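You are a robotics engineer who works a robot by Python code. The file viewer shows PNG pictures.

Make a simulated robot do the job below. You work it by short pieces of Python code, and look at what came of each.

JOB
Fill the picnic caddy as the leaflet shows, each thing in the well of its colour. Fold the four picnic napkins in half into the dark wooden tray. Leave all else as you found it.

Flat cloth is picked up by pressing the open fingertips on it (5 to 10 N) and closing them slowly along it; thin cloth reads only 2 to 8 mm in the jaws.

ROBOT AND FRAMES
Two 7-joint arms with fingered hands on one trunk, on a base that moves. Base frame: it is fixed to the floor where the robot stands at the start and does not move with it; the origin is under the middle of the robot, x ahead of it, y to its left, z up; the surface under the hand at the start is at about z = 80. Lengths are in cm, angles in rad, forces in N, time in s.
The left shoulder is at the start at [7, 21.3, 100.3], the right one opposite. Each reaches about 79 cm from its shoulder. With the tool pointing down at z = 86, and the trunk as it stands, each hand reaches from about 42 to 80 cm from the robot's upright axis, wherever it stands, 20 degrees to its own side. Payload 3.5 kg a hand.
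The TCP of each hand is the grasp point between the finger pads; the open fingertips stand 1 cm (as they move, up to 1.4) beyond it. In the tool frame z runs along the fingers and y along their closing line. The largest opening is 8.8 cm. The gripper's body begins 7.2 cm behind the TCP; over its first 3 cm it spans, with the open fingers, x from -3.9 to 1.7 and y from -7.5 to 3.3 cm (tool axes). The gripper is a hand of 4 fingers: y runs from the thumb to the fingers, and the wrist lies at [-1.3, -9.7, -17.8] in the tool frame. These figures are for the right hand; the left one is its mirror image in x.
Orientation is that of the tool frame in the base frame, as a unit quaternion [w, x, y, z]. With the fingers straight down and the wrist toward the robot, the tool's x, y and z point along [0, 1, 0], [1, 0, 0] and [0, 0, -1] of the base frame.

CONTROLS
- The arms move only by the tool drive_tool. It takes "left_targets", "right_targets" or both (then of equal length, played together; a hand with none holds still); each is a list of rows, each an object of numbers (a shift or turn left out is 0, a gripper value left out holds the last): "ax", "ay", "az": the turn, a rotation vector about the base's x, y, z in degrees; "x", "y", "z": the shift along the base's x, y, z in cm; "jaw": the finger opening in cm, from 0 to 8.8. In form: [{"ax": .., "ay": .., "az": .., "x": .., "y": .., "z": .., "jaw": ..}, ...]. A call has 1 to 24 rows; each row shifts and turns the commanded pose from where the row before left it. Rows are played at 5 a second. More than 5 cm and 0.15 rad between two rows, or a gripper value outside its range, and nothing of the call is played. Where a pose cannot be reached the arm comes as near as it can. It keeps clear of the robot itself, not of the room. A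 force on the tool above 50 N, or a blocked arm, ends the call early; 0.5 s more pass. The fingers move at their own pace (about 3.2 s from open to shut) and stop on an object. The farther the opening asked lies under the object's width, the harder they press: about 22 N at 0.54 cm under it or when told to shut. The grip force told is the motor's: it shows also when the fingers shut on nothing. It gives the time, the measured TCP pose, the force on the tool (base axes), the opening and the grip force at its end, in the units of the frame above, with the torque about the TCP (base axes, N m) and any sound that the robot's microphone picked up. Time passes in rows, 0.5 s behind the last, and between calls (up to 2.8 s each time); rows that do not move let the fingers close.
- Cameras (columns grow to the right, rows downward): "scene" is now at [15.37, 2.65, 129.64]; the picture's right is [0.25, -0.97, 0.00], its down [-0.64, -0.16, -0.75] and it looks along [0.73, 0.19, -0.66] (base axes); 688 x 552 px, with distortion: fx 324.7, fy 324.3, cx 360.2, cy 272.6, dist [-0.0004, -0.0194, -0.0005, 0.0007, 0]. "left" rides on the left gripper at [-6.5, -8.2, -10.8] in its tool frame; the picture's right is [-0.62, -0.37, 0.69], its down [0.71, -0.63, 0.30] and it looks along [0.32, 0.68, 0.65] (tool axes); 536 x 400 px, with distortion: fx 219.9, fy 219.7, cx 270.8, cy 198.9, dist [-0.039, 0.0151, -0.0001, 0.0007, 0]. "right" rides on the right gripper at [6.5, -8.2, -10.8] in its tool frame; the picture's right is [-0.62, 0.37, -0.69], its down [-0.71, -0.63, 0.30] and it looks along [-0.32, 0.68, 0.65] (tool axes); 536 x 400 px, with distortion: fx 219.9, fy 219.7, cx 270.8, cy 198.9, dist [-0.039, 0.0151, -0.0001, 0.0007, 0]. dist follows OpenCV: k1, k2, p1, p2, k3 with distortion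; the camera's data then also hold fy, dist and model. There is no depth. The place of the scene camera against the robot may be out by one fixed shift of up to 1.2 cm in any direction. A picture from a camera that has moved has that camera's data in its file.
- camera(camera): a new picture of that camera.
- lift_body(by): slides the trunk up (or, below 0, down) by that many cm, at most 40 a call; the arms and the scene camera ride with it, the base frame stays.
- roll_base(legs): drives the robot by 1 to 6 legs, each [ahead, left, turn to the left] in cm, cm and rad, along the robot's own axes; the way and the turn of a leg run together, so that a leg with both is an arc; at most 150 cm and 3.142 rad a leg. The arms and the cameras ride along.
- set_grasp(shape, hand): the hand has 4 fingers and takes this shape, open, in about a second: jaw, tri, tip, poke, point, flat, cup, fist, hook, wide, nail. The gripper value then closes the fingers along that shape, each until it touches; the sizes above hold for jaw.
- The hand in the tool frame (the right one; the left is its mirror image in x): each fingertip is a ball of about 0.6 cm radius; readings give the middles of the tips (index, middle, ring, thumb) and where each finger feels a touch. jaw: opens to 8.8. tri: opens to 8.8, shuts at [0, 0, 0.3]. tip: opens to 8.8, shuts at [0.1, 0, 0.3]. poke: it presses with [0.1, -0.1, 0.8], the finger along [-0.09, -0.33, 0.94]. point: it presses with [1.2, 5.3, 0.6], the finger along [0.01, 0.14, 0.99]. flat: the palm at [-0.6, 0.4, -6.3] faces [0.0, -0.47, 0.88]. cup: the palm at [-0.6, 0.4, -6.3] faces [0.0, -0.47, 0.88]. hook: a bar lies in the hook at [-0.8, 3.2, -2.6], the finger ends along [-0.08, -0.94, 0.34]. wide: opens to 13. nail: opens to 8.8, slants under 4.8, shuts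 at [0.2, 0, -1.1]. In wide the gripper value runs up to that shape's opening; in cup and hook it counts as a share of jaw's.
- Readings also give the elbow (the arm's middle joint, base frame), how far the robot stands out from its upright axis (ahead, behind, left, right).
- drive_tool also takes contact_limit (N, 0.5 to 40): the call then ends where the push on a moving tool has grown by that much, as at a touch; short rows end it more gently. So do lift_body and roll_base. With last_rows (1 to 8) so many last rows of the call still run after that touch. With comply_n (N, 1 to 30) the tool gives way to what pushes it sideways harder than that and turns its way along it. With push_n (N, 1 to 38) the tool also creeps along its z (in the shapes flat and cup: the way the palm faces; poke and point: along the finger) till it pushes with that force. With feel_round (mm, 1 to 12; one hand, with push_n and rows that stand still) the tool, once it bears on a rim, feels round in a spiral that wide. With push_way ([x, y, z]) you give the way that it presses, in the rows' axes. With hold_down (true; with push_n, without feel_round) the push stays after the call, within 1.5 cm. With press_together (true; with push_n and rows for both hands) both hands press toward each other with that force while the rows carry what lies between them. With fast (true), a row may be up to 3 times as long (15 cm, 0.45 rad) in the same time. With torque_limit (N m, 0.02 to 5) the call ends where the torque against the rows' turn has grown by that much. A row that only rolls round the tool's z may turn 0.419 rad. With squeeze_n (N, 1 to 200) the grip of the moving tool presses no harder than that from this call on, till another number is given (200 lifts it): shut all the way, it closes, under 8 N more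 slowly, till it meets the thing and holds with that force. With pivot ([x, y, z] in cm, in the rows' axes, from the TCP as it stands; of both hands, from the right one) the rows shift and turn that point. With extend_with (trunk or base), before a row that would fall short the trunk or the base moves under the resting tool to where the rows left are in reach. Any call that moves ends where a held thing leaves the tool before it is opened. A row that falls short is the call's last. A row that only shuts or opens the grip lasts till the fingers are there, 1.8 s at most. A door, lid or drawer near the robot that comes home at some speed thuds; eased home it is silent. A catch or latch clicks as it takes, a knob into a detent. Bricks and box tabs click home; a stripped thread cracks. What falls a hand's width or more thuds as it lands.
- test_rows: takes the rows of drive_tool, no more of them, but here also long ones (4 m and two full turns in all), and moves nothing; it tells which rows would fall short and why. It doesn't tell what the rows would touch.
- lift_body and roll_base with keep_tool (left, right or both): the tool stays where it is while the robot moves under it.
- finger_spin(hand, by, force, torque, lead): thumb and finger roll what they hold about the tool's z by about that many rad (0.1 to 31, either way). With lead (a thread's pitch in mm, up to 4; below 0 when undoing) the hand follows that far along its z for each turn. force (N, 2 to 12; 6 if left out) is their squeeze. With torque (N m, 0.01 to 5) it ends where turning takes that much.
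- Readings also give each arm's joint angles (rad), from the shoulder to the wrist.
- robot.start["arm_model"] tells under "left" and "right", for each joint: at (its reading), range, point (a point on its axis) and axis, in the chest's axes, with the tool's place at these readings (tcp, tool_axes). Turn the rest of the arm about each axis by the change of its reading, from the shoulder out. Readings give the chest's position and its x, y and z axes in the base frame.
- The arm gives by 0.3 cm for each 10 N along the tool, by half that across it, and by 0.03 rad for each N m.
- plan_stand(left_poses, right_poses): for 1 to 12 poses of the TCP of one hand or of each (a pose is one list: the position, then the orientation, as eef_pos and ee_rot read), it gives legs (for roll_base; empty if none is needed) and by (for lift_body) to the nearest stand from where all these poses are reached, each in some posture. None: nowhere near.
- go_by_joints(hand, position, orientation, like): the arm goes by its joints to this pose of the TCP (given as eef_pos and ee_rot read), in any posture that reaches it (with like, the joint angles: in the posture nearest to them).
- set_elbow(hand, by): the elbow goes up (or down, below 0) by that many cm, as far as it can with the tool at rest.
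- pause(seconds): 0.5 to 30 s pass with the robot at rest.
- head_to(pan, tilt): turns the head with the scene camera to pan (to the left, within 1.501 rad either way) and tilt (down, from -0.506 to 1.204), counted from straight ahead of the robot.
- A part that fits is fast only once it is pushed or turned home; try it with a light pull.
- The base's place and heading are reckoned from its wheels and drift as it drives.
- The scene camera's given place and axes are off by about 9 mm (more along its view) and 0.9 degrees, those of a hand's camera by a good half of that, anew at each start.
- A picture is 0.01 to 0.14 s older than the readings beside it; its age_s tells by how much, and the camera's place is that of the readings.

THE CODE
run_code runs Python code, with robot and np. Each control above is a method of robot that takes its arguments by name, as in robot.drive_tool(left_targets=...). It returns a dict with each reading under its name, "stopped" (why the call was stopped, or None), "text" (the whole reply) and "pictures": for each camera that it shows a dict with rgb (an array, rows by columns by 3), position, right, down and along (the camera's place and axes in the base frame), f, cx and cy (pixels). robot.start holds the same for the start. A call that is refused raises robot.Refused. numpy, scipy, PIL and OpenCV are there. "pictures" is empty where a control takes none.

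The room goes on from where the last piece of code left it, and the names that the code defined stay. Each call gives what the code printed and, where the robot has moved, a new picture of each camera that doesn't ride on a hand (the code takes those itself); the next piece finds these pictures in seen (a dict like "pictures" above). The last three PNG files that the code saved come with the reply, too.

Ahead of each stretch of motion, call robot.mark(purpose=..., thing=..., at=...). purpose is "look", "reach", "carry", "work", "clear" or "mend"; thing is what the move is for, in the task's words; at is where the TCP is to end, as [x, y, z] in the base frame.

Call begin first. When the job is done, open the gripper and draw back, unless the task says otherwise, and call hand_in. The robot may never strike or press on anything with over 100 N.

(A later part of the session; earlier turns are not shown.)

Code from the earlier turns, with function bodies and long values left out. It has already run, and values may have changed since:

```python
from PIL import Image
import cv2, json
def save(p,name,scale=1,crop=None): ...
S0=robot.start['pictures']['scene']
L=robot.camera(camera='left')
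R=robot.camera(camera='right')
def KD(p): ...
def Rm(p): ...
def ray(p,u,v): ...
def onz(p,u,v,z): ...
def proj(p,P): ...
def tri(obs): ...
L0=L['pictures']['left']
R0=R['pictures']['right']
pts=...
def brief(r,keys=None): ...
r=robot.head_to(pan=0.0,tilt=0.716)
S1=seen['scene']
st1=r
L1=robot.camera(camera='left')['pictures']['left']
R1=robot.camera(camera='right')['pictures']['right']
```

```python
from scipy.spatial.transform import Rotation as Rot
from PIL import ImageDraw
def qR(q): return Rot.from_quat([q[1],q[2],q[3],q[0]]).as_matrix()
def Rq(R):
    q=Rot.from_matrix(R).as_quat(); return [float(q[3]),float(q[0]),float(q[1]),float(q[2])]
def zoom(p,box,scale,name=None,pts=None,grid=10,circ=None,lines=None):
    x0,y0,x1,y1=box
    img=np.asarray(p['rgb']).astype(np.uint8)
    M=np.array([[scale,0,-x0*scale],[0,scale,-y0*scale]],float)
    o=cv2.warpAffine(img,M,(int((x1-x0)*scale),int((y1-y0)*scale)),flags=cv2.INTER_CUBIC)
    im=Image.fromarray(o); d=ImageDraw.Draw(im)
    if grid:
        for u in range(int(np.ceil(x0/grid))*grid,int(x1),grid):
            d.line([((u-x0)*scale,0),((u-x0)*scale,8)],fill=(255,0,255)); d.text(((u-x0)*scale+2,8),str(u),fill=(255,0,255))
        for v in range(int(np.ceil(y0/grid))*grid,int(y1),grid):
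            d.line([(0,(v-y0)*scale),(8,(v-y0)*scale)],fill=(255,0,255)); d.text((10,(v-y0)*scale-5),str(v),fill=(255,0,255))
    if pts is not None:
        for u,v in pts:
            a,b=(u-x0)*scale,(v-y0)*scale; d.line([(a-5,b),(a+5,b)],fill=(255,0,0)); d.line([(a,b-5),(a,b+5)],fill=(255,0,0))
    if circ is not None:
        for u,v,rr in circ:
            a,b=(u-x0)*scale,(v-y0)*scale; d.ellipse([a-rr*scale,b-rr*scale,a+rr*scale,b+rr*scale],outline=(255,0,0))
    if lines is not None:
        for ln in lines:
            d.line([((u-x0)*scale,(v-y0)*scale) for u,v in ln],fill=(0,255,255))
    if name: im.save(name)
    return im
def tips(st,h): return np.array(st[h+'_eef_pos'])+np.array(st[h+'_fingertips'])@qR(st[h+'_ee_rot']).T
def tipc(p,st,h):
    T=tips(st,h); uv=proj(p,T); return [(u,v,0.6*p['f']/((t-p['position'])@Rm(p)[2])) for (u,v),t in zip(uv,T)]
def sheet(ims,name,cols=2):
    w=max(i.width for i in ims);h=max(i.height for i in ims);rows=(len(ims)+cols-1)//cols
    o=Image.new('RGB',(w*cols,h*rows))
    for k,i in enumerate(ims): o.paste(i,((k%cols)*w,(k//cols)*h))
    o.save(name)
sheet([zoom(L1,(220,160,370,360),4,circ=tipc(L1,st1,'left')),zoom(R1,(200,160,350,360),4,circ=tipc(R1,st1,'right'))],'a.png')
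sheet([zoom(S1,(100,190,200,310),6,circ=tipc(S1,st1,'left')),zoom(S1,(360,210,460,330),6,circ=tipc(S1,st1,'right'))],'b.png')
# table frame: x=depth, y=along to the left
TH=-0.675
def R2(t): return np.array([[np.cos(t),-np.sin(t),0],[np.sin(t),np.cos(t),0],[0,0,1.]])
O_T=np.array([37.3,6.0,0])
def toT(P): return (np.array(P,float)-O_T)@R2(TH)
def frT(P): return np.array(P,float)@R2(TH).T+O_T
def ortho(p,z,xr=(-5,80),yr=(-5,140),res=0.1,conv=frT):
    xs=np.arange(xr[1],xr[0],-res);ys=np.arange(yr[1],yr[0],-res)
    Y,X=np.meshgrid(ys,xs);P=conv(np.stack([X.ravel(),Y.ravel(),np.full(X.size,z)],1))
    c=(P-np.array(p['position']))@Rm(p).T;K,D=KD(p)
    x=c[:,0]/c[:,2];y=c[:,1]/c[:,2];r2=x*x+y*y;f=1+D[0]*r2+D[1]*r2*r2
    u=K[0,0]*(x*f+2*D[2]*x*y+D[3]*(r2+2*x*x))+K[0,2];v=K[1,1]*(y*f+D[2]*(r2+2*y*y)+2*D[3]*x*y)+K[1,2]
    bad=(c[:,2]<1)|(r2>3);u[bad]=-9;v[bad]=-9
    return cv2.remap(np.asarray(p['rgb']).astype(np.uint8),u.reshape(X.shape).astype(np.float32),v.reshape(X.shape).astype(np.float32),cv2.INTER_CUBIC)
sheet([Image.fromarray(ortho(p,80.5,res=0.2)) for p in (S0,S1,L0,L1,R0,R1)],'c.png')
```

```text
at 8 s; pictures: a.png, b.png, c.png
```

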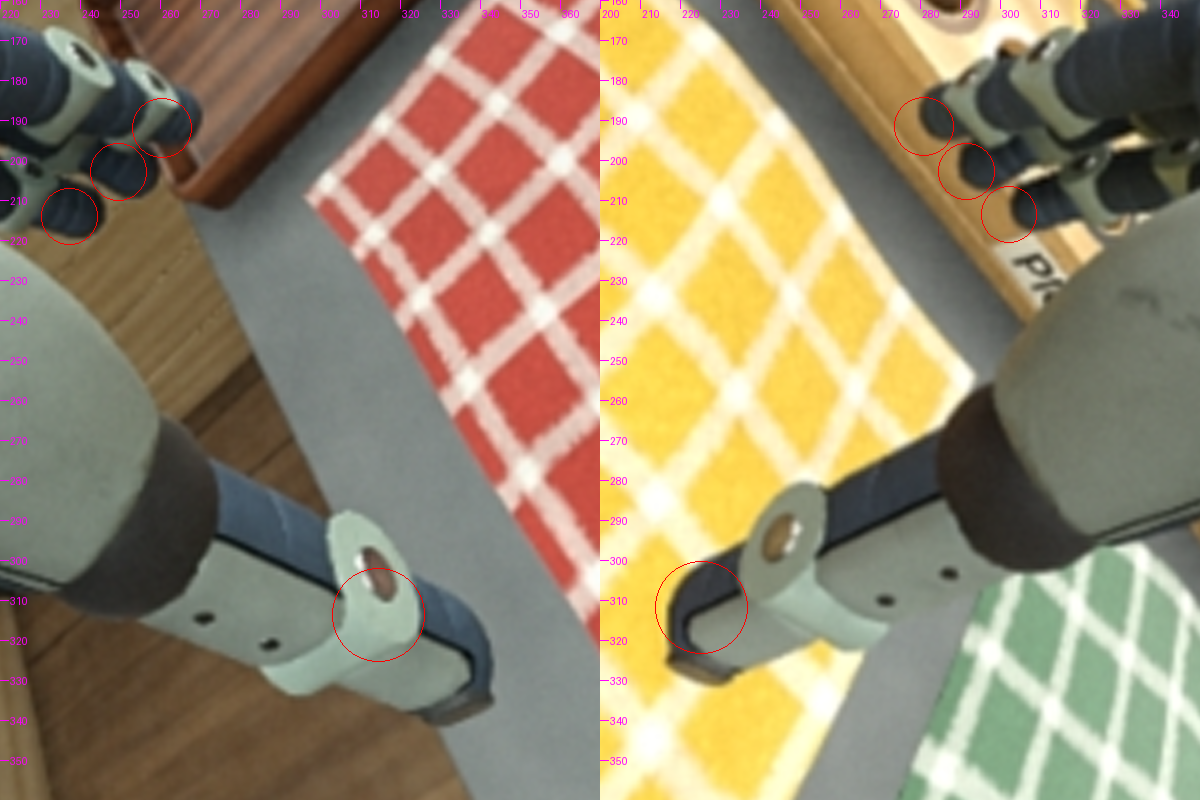

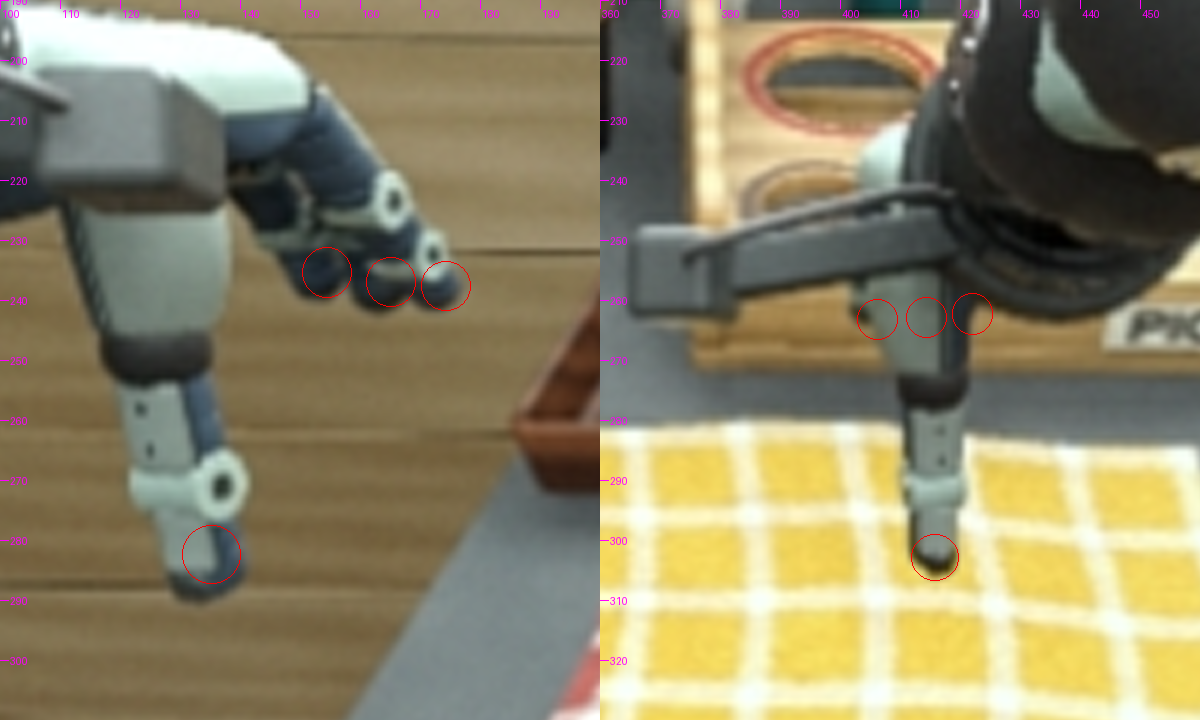

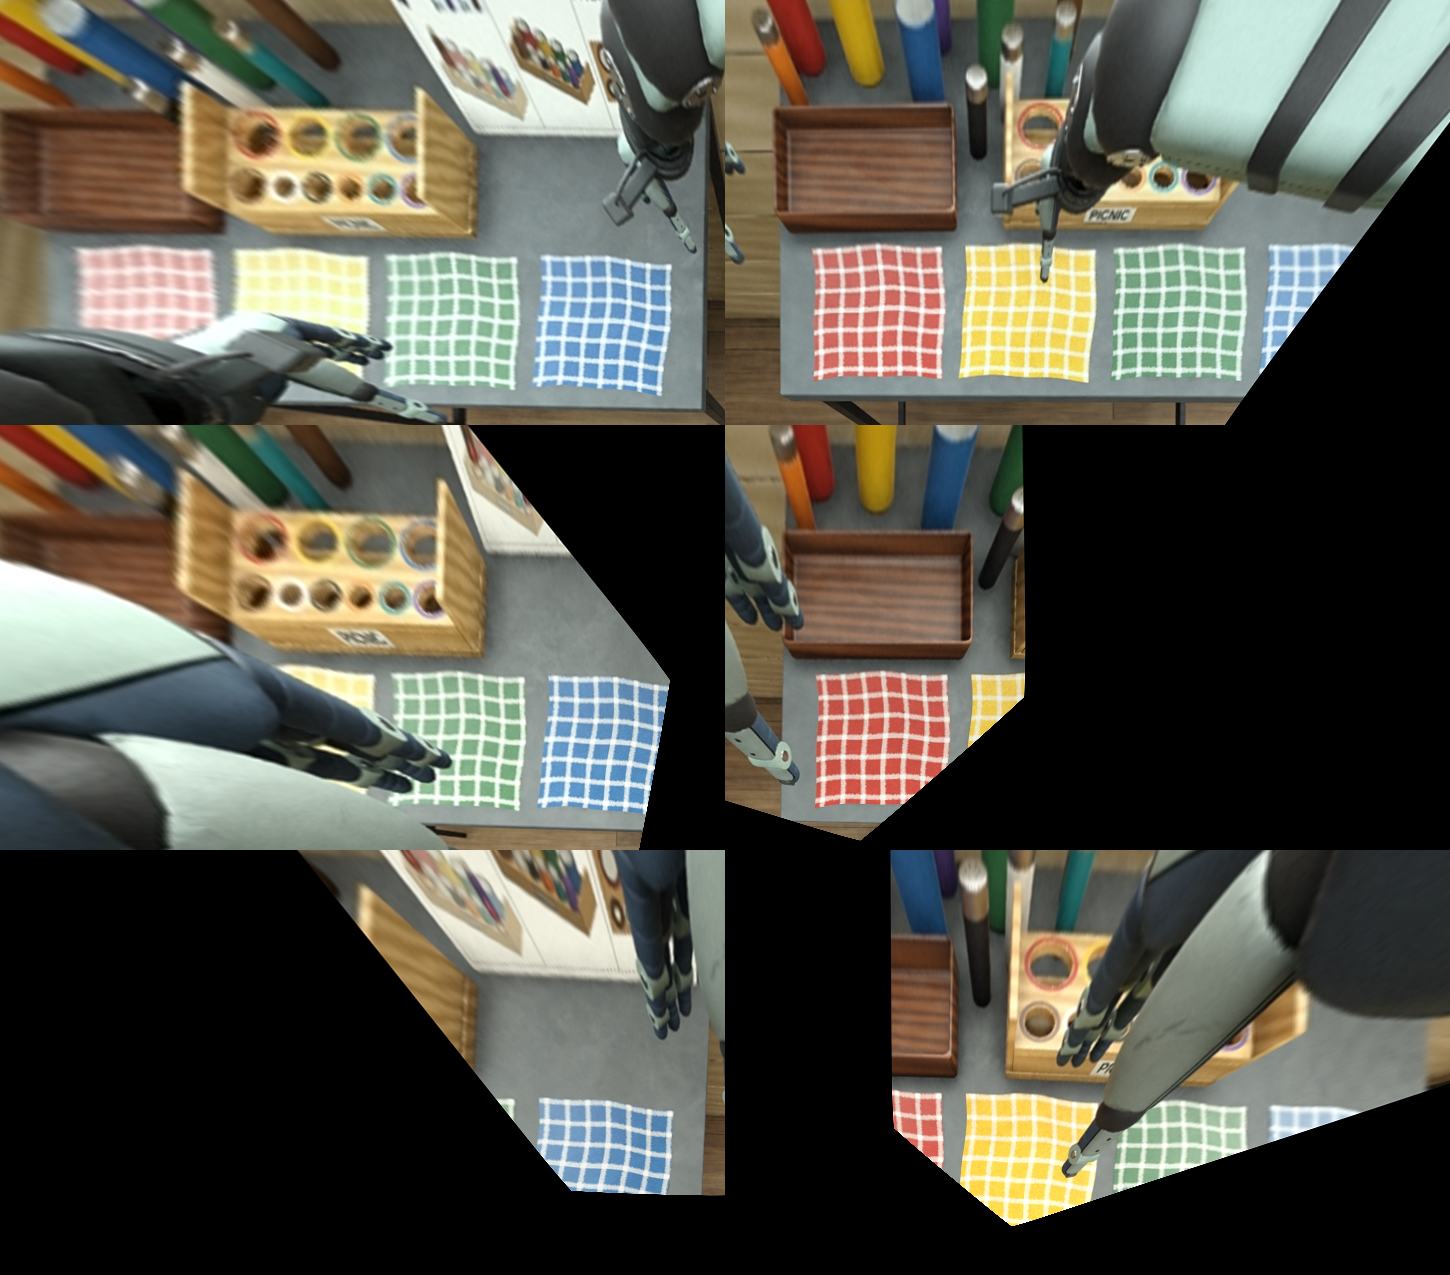

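```python
from scipy import ndimage as ndi
IM={}   # name -> dict(p, cam, stand, st)
def reg(name,p,cam,stand,st): IM[name]=dict(p=p,cam=cam,stand=stand,st={k:v for k,v in st.items() if k!='pictures'},name=name)
st0=robot.start
for n,p,c,s,st in [('S0',S0,'scene',0,st0),('L0',L0,'left',0,st0),('R0',R0,'right',0,st0),('S1',S1,'scene',1,st1),('L1',L1,'left',1,st1),('R1',R1,'right',1,st1)]: reg(n,p,c,s,st)
NAP={'blue':(5,38),'green':(34,68),'yellow':(64,99),'red':(94,129)}
def crossings(p,yr,conv=frT,z=80.5,thr=0.55,res=0.1):
    xr=(-2,35)
    o=ortho(p,z,xr,yr,res,conv).astype(np.float32)
    w=o.min(2)
    n=int(1.3/res);g=np.arange(-n,n+1)*res
    t=np.maximum(np.exp(-(g[:,None]/0.42)**4)+0*g[None],np.exp(-(g[None]/0.42)**4)+0*g[:,None]).astype(np.float32)
    t+=0.5*np.exp(-(g[:,None]/0.42)**4)*np.exp(-(g[None]/0.42)**4)
    m=cv2.matchTemplate(w,t.astype(np.float32),cv2.TM_CCOEFF_NORMED)
    sd=np.sqrt(np.maximum(cv2.blur(w*w,(2*n+1,)*2)-cv2.blur(w,(2*n+1,)*2)**2,0))[n:-n,n:-n]
    mx=(m==ndi.maximum_filter(m,21))&(m>thr)&(sd>6)
    out=[]
    for i,j in zip(*np.nonzero(mx)):
        if 0<i<m.shape[0]-1 and 0<j<m.shape[1]-1:
            di=0.5*(m[i-1,j]-m[i+1,j])/(m[i-1,j]-2*m[i,j]+m[i+1,j]);dj=0.5*(m[i,j-1]-m[i,j+1])/(m[i,j-1]-2*m[i,j]+m[i,j+1])
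            out.append((xr[1]-(i+di+n)*res,yr[1]-(j+dj+n)*res,m[i,j]))
    return np.array(out).reshape(-1,3),o
ref={};ims=[]
for nm,yr in NAP.items():
    c,o=crossings(S0 if nm=='blue' else S1,yr,thr=0.6); ref[nm]=c; print(nm,len(c))
    im=Image.fromarray(o.astype(np.uint8));d=ImageDraw.Draw(im)
    for x,y,s in c: d.ellipse([(yr[1]-y)*10-2,(35-x)*10-2,(yr[1]-y)*10+2,(35-x)*10+2],fill=(0,0,0))
    ims.append(im)
sheet(ims,'a.png',4)
sheet([zoom(L1,(225,165,285,230),10,grid=5),zoom(R1,(270,165,330,230),10,grid=5),zoom(L1,(275,280,350,345),9,grid=5),zoom(R1,(210,272,295,337),8,grid=5)],'b.png')
```

```text
blue 114
green 133
yellow 92
red 121
at 8 s; pictures: a.png, b.png
```

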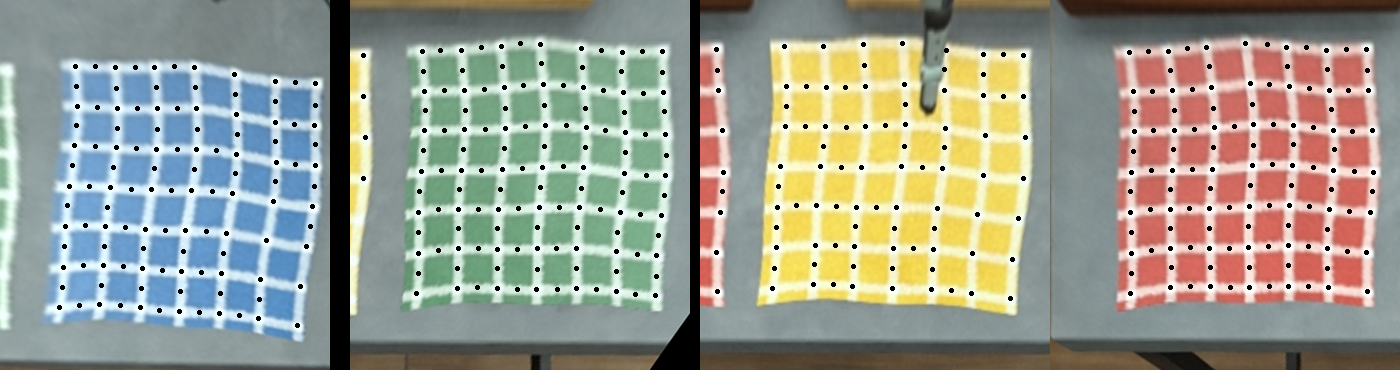

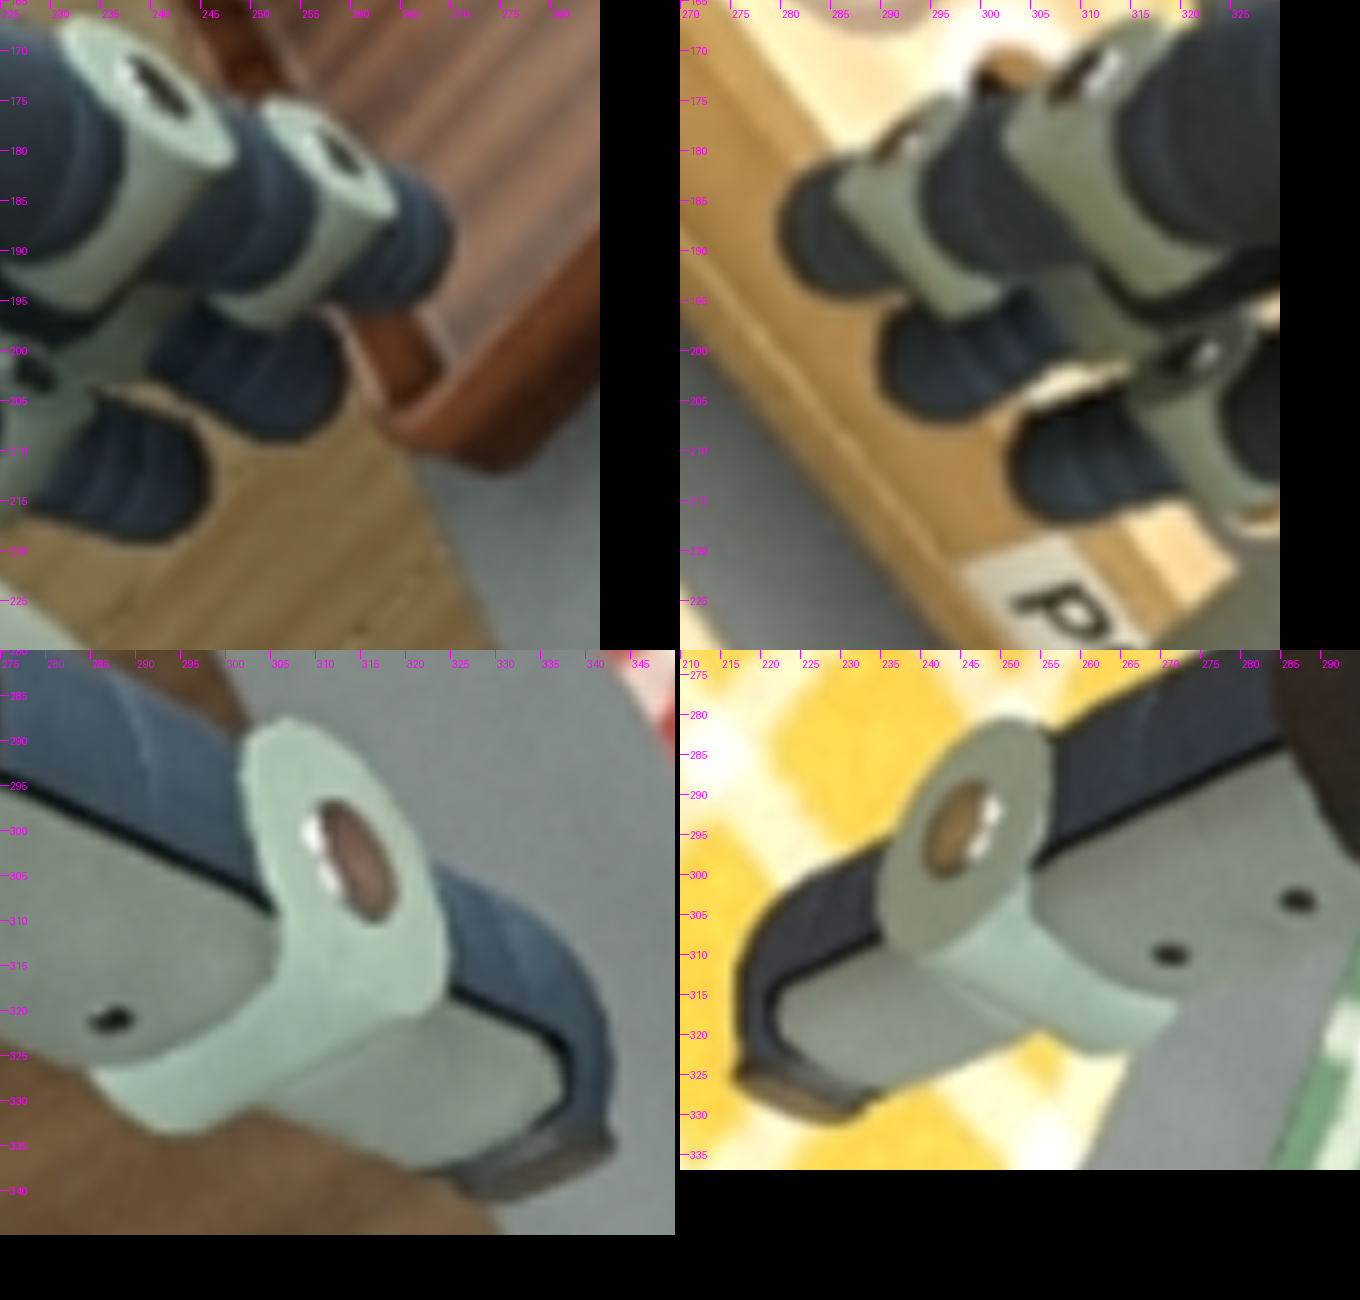

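```python
def crossings(p,yr,conv=frT,z=80.5,res=0.1,xr=(-2,35),thr=6):
    o=ortho(p,z,xr,yr,res,conv).astype(np.float32)
    w=o.min(2)
    a=0.35/res;b=0.9/res
    hv=-ndi.gaussian_filter(w,(a,b),order=(2,0))*a*a; vv=-ndi.gaussian_filter(w,(b,a),order=(0,2))*a*a
    m=np.sqrt(np.maximum(hv,0)*np.maximum(vv,0))
    mx=(m==ndi.maximum_filter(m,25))&(m>thr)
    valid=ndi.minimum_filter(o.max(2),27)>60
    out=[]
    for i,j in zip(*np.nonzero(mx&valid)):
        if 0<i<m.shape[0]-1 and 0<j<m.shape[1]-1:
            di=0.5*(m[i-1,j]-m[i+1,j])/(m[i-1,j]-2*m[i,j]+m[i+1,j]);dj=0.5*(m[i,j-1]-m[i,j+1])/(m[i,j-1]-2*m[i,j]+m[i,j+1])
            out.append((xr[1]-(i+di)*res,yr[1]-(j+dj)*res,m[i,j]))
    return np.array(out).reshape(-1,3),o
ref={};ims=[]
for nm,yr in NAP.items():
    c,o=crossings(S0 if nm=='blue' else S1,yr); ref[nm]=c; print(nm,len(c))
    im=Image.fromarray(o.astype(np.uint8));d=ImageDraw.Draw(im)
    for x,y,s in c: d.ellipse([(yr[1]-y)*10-2,(35-x)*10-2,(yr[1]-y)*10+2,(35-x)*10+2],fill=(0,0,0))
    ims.append(im)
for n,nm in [('L0','blue'),('L0','green'),('R0','blue'),('S0','green'),('L1','red'),('R1','yellow'),('R1','green'),('R1','red')]:
    yr=NAP[nm];c,o=crossings(IM[n]['p'],yr)
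    im=Image.fromarray(o.astype(np.uint8));d=ImageDraw.Draw(im)
    for x,y,s in c: d.ellipse([(yr[1]-y)*10-2,(35-x)*10-2,(yr[1]-y)*10+2,(35-x)*10+2],fill=(0,0,0))
    for x,y,s in ref[nm]: d.ellipse([(yr[1]-y)*10-2,(35-x)*10-2,(yr[1]-y)*10+2,(35-x)*10+2],fill=(255,0,255))
    ims.append(im)
sheet(ims,'a.png',4)
```

```text
blue 80
green 69
yellow 66
red 73
at 8 s; pictures: a.png
```

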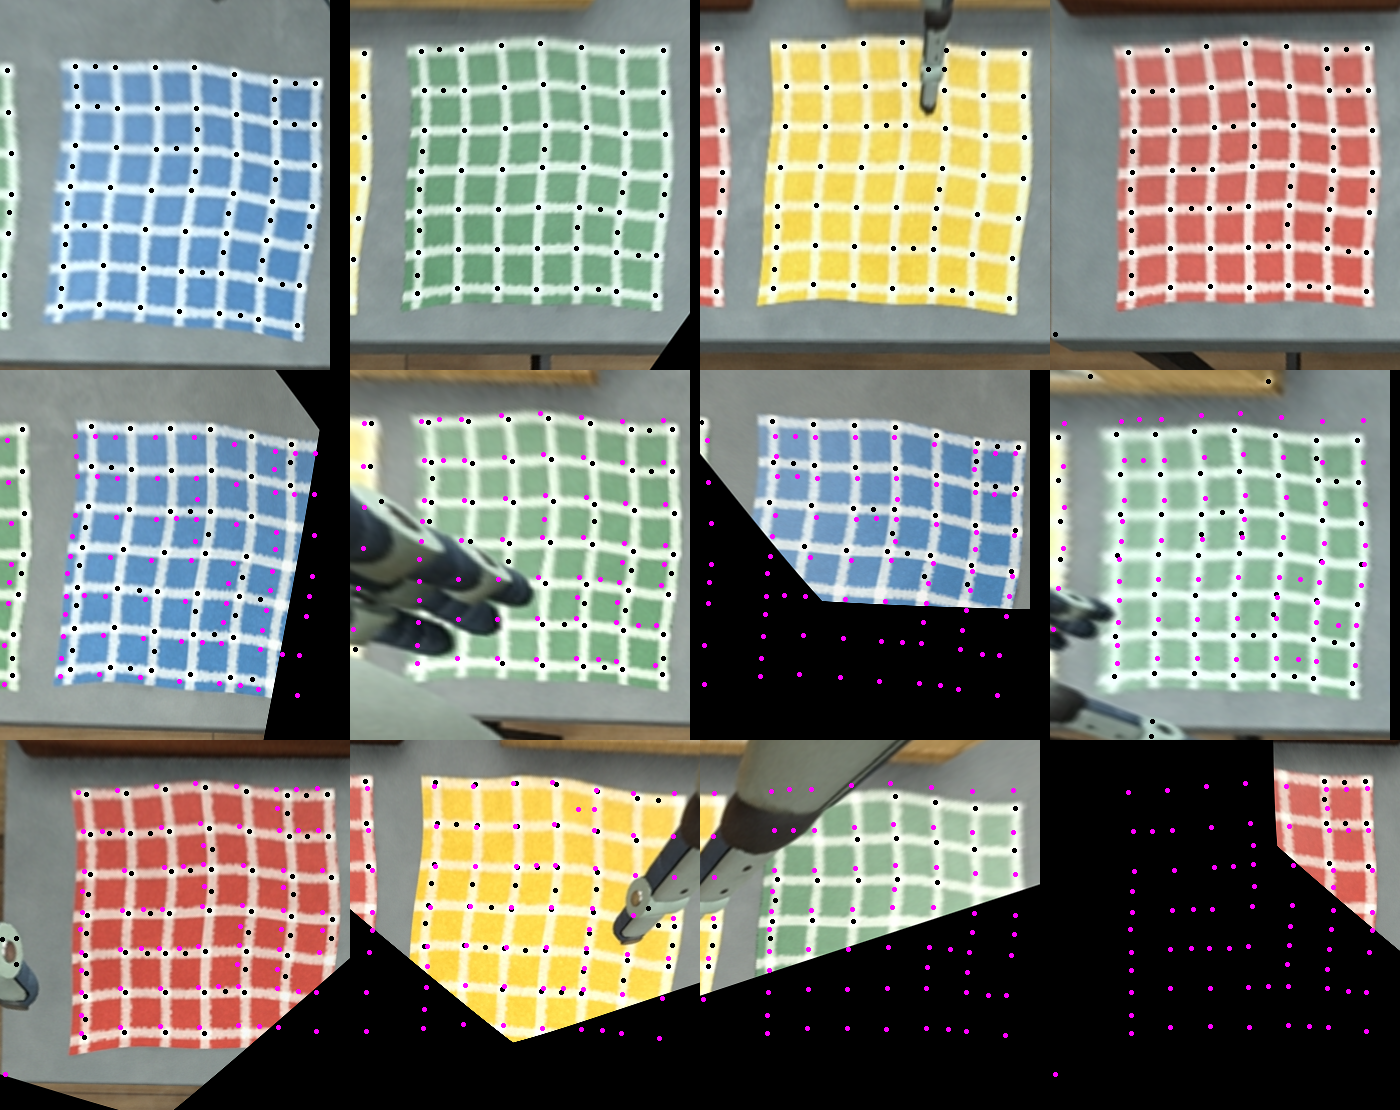

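```python
def crossings(p,yr,conv=frT,z=80.5,res=0.1,xr=(-2,35),thr=6):
    o=ortho(p,z,xr,yr,res,conv).astype(np.float32)
    w=o.min(2)
    a=0.35/res;b=0.9/res
    hv=-ndi.gaussian_filter(w,(a,b),order=(2,0))*a*a; vv=-ndi.gaussian_filter(w,(b,a),order=(0,2))*a*a
    m=np.sqrt(np.maximum(hv,0)*np.maximum(vv,0))*(ndi.gaussian_filter(w,4)/230)**2
    mx=(m==ndi.maximum_filter(m,53))&(m>thr*0.8)
    valid=ndi.minimum_filter(o.max(2),27)>70
    out=[]
    for i,j in zip(*np.nonzero(mx&valid)):
        if 0<i<m.shape[0]-1 and 0<j<m.shape[1]-1:
            di=0.5*(m[i-1,j]-m[i+1,j])/(m[i-1,j]-2*m[i,j]+m[i+1,j]);dj=0.5*(m[i,j-1]-m[i,j+1])/(m[i,j-1]-2*m[i,j]+m[i,j+1])
            out.append((xr[1]-(i+di)*res,yr[1]-(j+dj)*res,m[i,j]))
    return np.array(out).reshape(-1,3),o
NB={'blue':(5.5,33.5),'green':(35.5,64),'yellow':(65.5,95),'red':(95.8,124)}
ref={}
for nm,yr in NAP.items():
    c,o=crossings(S0 if nm=='blue' else S1,yr); c=c[(c[:,1]>NB[nm][0])&(c[:,1]<NB[nm][1])&(c[:,0]>1.5)&(c[:,0]<32)]; ref[nm]=c; print(nm,len(c))
OBS=[]  # (image, point, u, v, sigma)
PT={}   # name -> xyz in the table frame
for nm in ref:
    for i,c in enumerate(ref[nm]): PT[f'{nm}{i}']=np.array([c[0],c[1],80.5])
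def match(n,nm,shift0=(0,0),p=None,conv=frT,tol=0.6):
    p=p or IM[n]['p']; c,o=crossings(p,NAP[nm],conv); 
    if len(c)<4: return 0
    names=[k for k in PT if k.startswith(nm) and k[len(nm):].isdigit()]
    rf=np.array([PT[k][:2] for k in names]); A=np.zeros((3,2));A[2]=shift0
    X=np.c_[c[:,:2]-c[:,:2].mean(0),np.ones(len(c))]
    for it,t in enumerate([1.6,1.2,0.9,tol,tol]):
        q=c[:,:2]+X@A; D=np.linalg.norm(q[:,None]-rf[None],axis=2); j=D.argmin(1); ok=D.min(1)<t
        if ok.sum()<4: return 0
        if it==0 or ok.sum()<10: A[2]+=np.median(rf[j][ok]-q[ok],0)
        else: A=np.linalg.lstsq(X[ok],(rf[j]-c[:,:2])[ok],rcond=None)[0]
    for k in np.nonzero(ok)[0]:
        u,v=proj(p,conv([c[k,0],c[k,1],80.5]))[0]; OBS.append((n,names[j[k]],u,v,0.5))
    print(n,nm,ok.sum(),len(c),A[2]); return ok.sum()
for n,nm,s in [('S0','blue',(0,0)),('S1','green',(0,0)),('S1','yellow',(0,0)),('S1','red',(0,0)),('L0','blue',(-0.7,1.3)),('L0','green',(0.3,0.8)),('R0','blue',(-1.2,0)),('S0','green',(1.6,-0.6)),('L1','red',(0.2,0.6)),('R1','yellow',(0,0)),('R1','green',(0.5,0.2)),('R1','red',(-0.8,0)),('S1','blue',(-1.8,0.3))]: match(n,nm,s)
sheet([zoom(S1,(105,195,185,300),7,grid=5),zoom(S1,(390,250,445,315),10,grid=5),zoom(S0,(205,185,285,270),8,grid=5),zoom(S0,(465,260,525,330),10,grid=5)],'a.png')
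sheet([zoom(S0,(410,90,650,230),5,grid=10),zoom(S1,(510,90,688,160),6,grid=10)],'b.png',1)
sheet([zoom(L0,(120,20,320,170),5,grid=10),zoom(S0,(240,90,430,230),5.3,grid=10)],'c.png',1)
```

```text
blue 49
green 49
yellow 49
red 49
S0 blue 49 56 [0. 0.]
S1 green 49 55 [0. 0.]
S1 yellow 49 56 [0. 0.]
S1 red 49 49 [0. 0.]
L0 blue 37 44 [-0.81  1.3 ]
L0 green 40 44 [0.54 0.77]
R0 blue 27 28 [-0.99 -0.18]
S0 green 48 52 [ 1.62 -0.4 ]
L1 red 43 43 [0.47 0.74]
R1 yellow 33 36 [0.11 0.04]
R1 green 17 19 [1.28 0.26]
R1 red 6 6 [-0.65 -0.26]
S1 blue 12 19 [-2.02  0.45]
at 8 s; pictures: a.png, b.png, c.png
```

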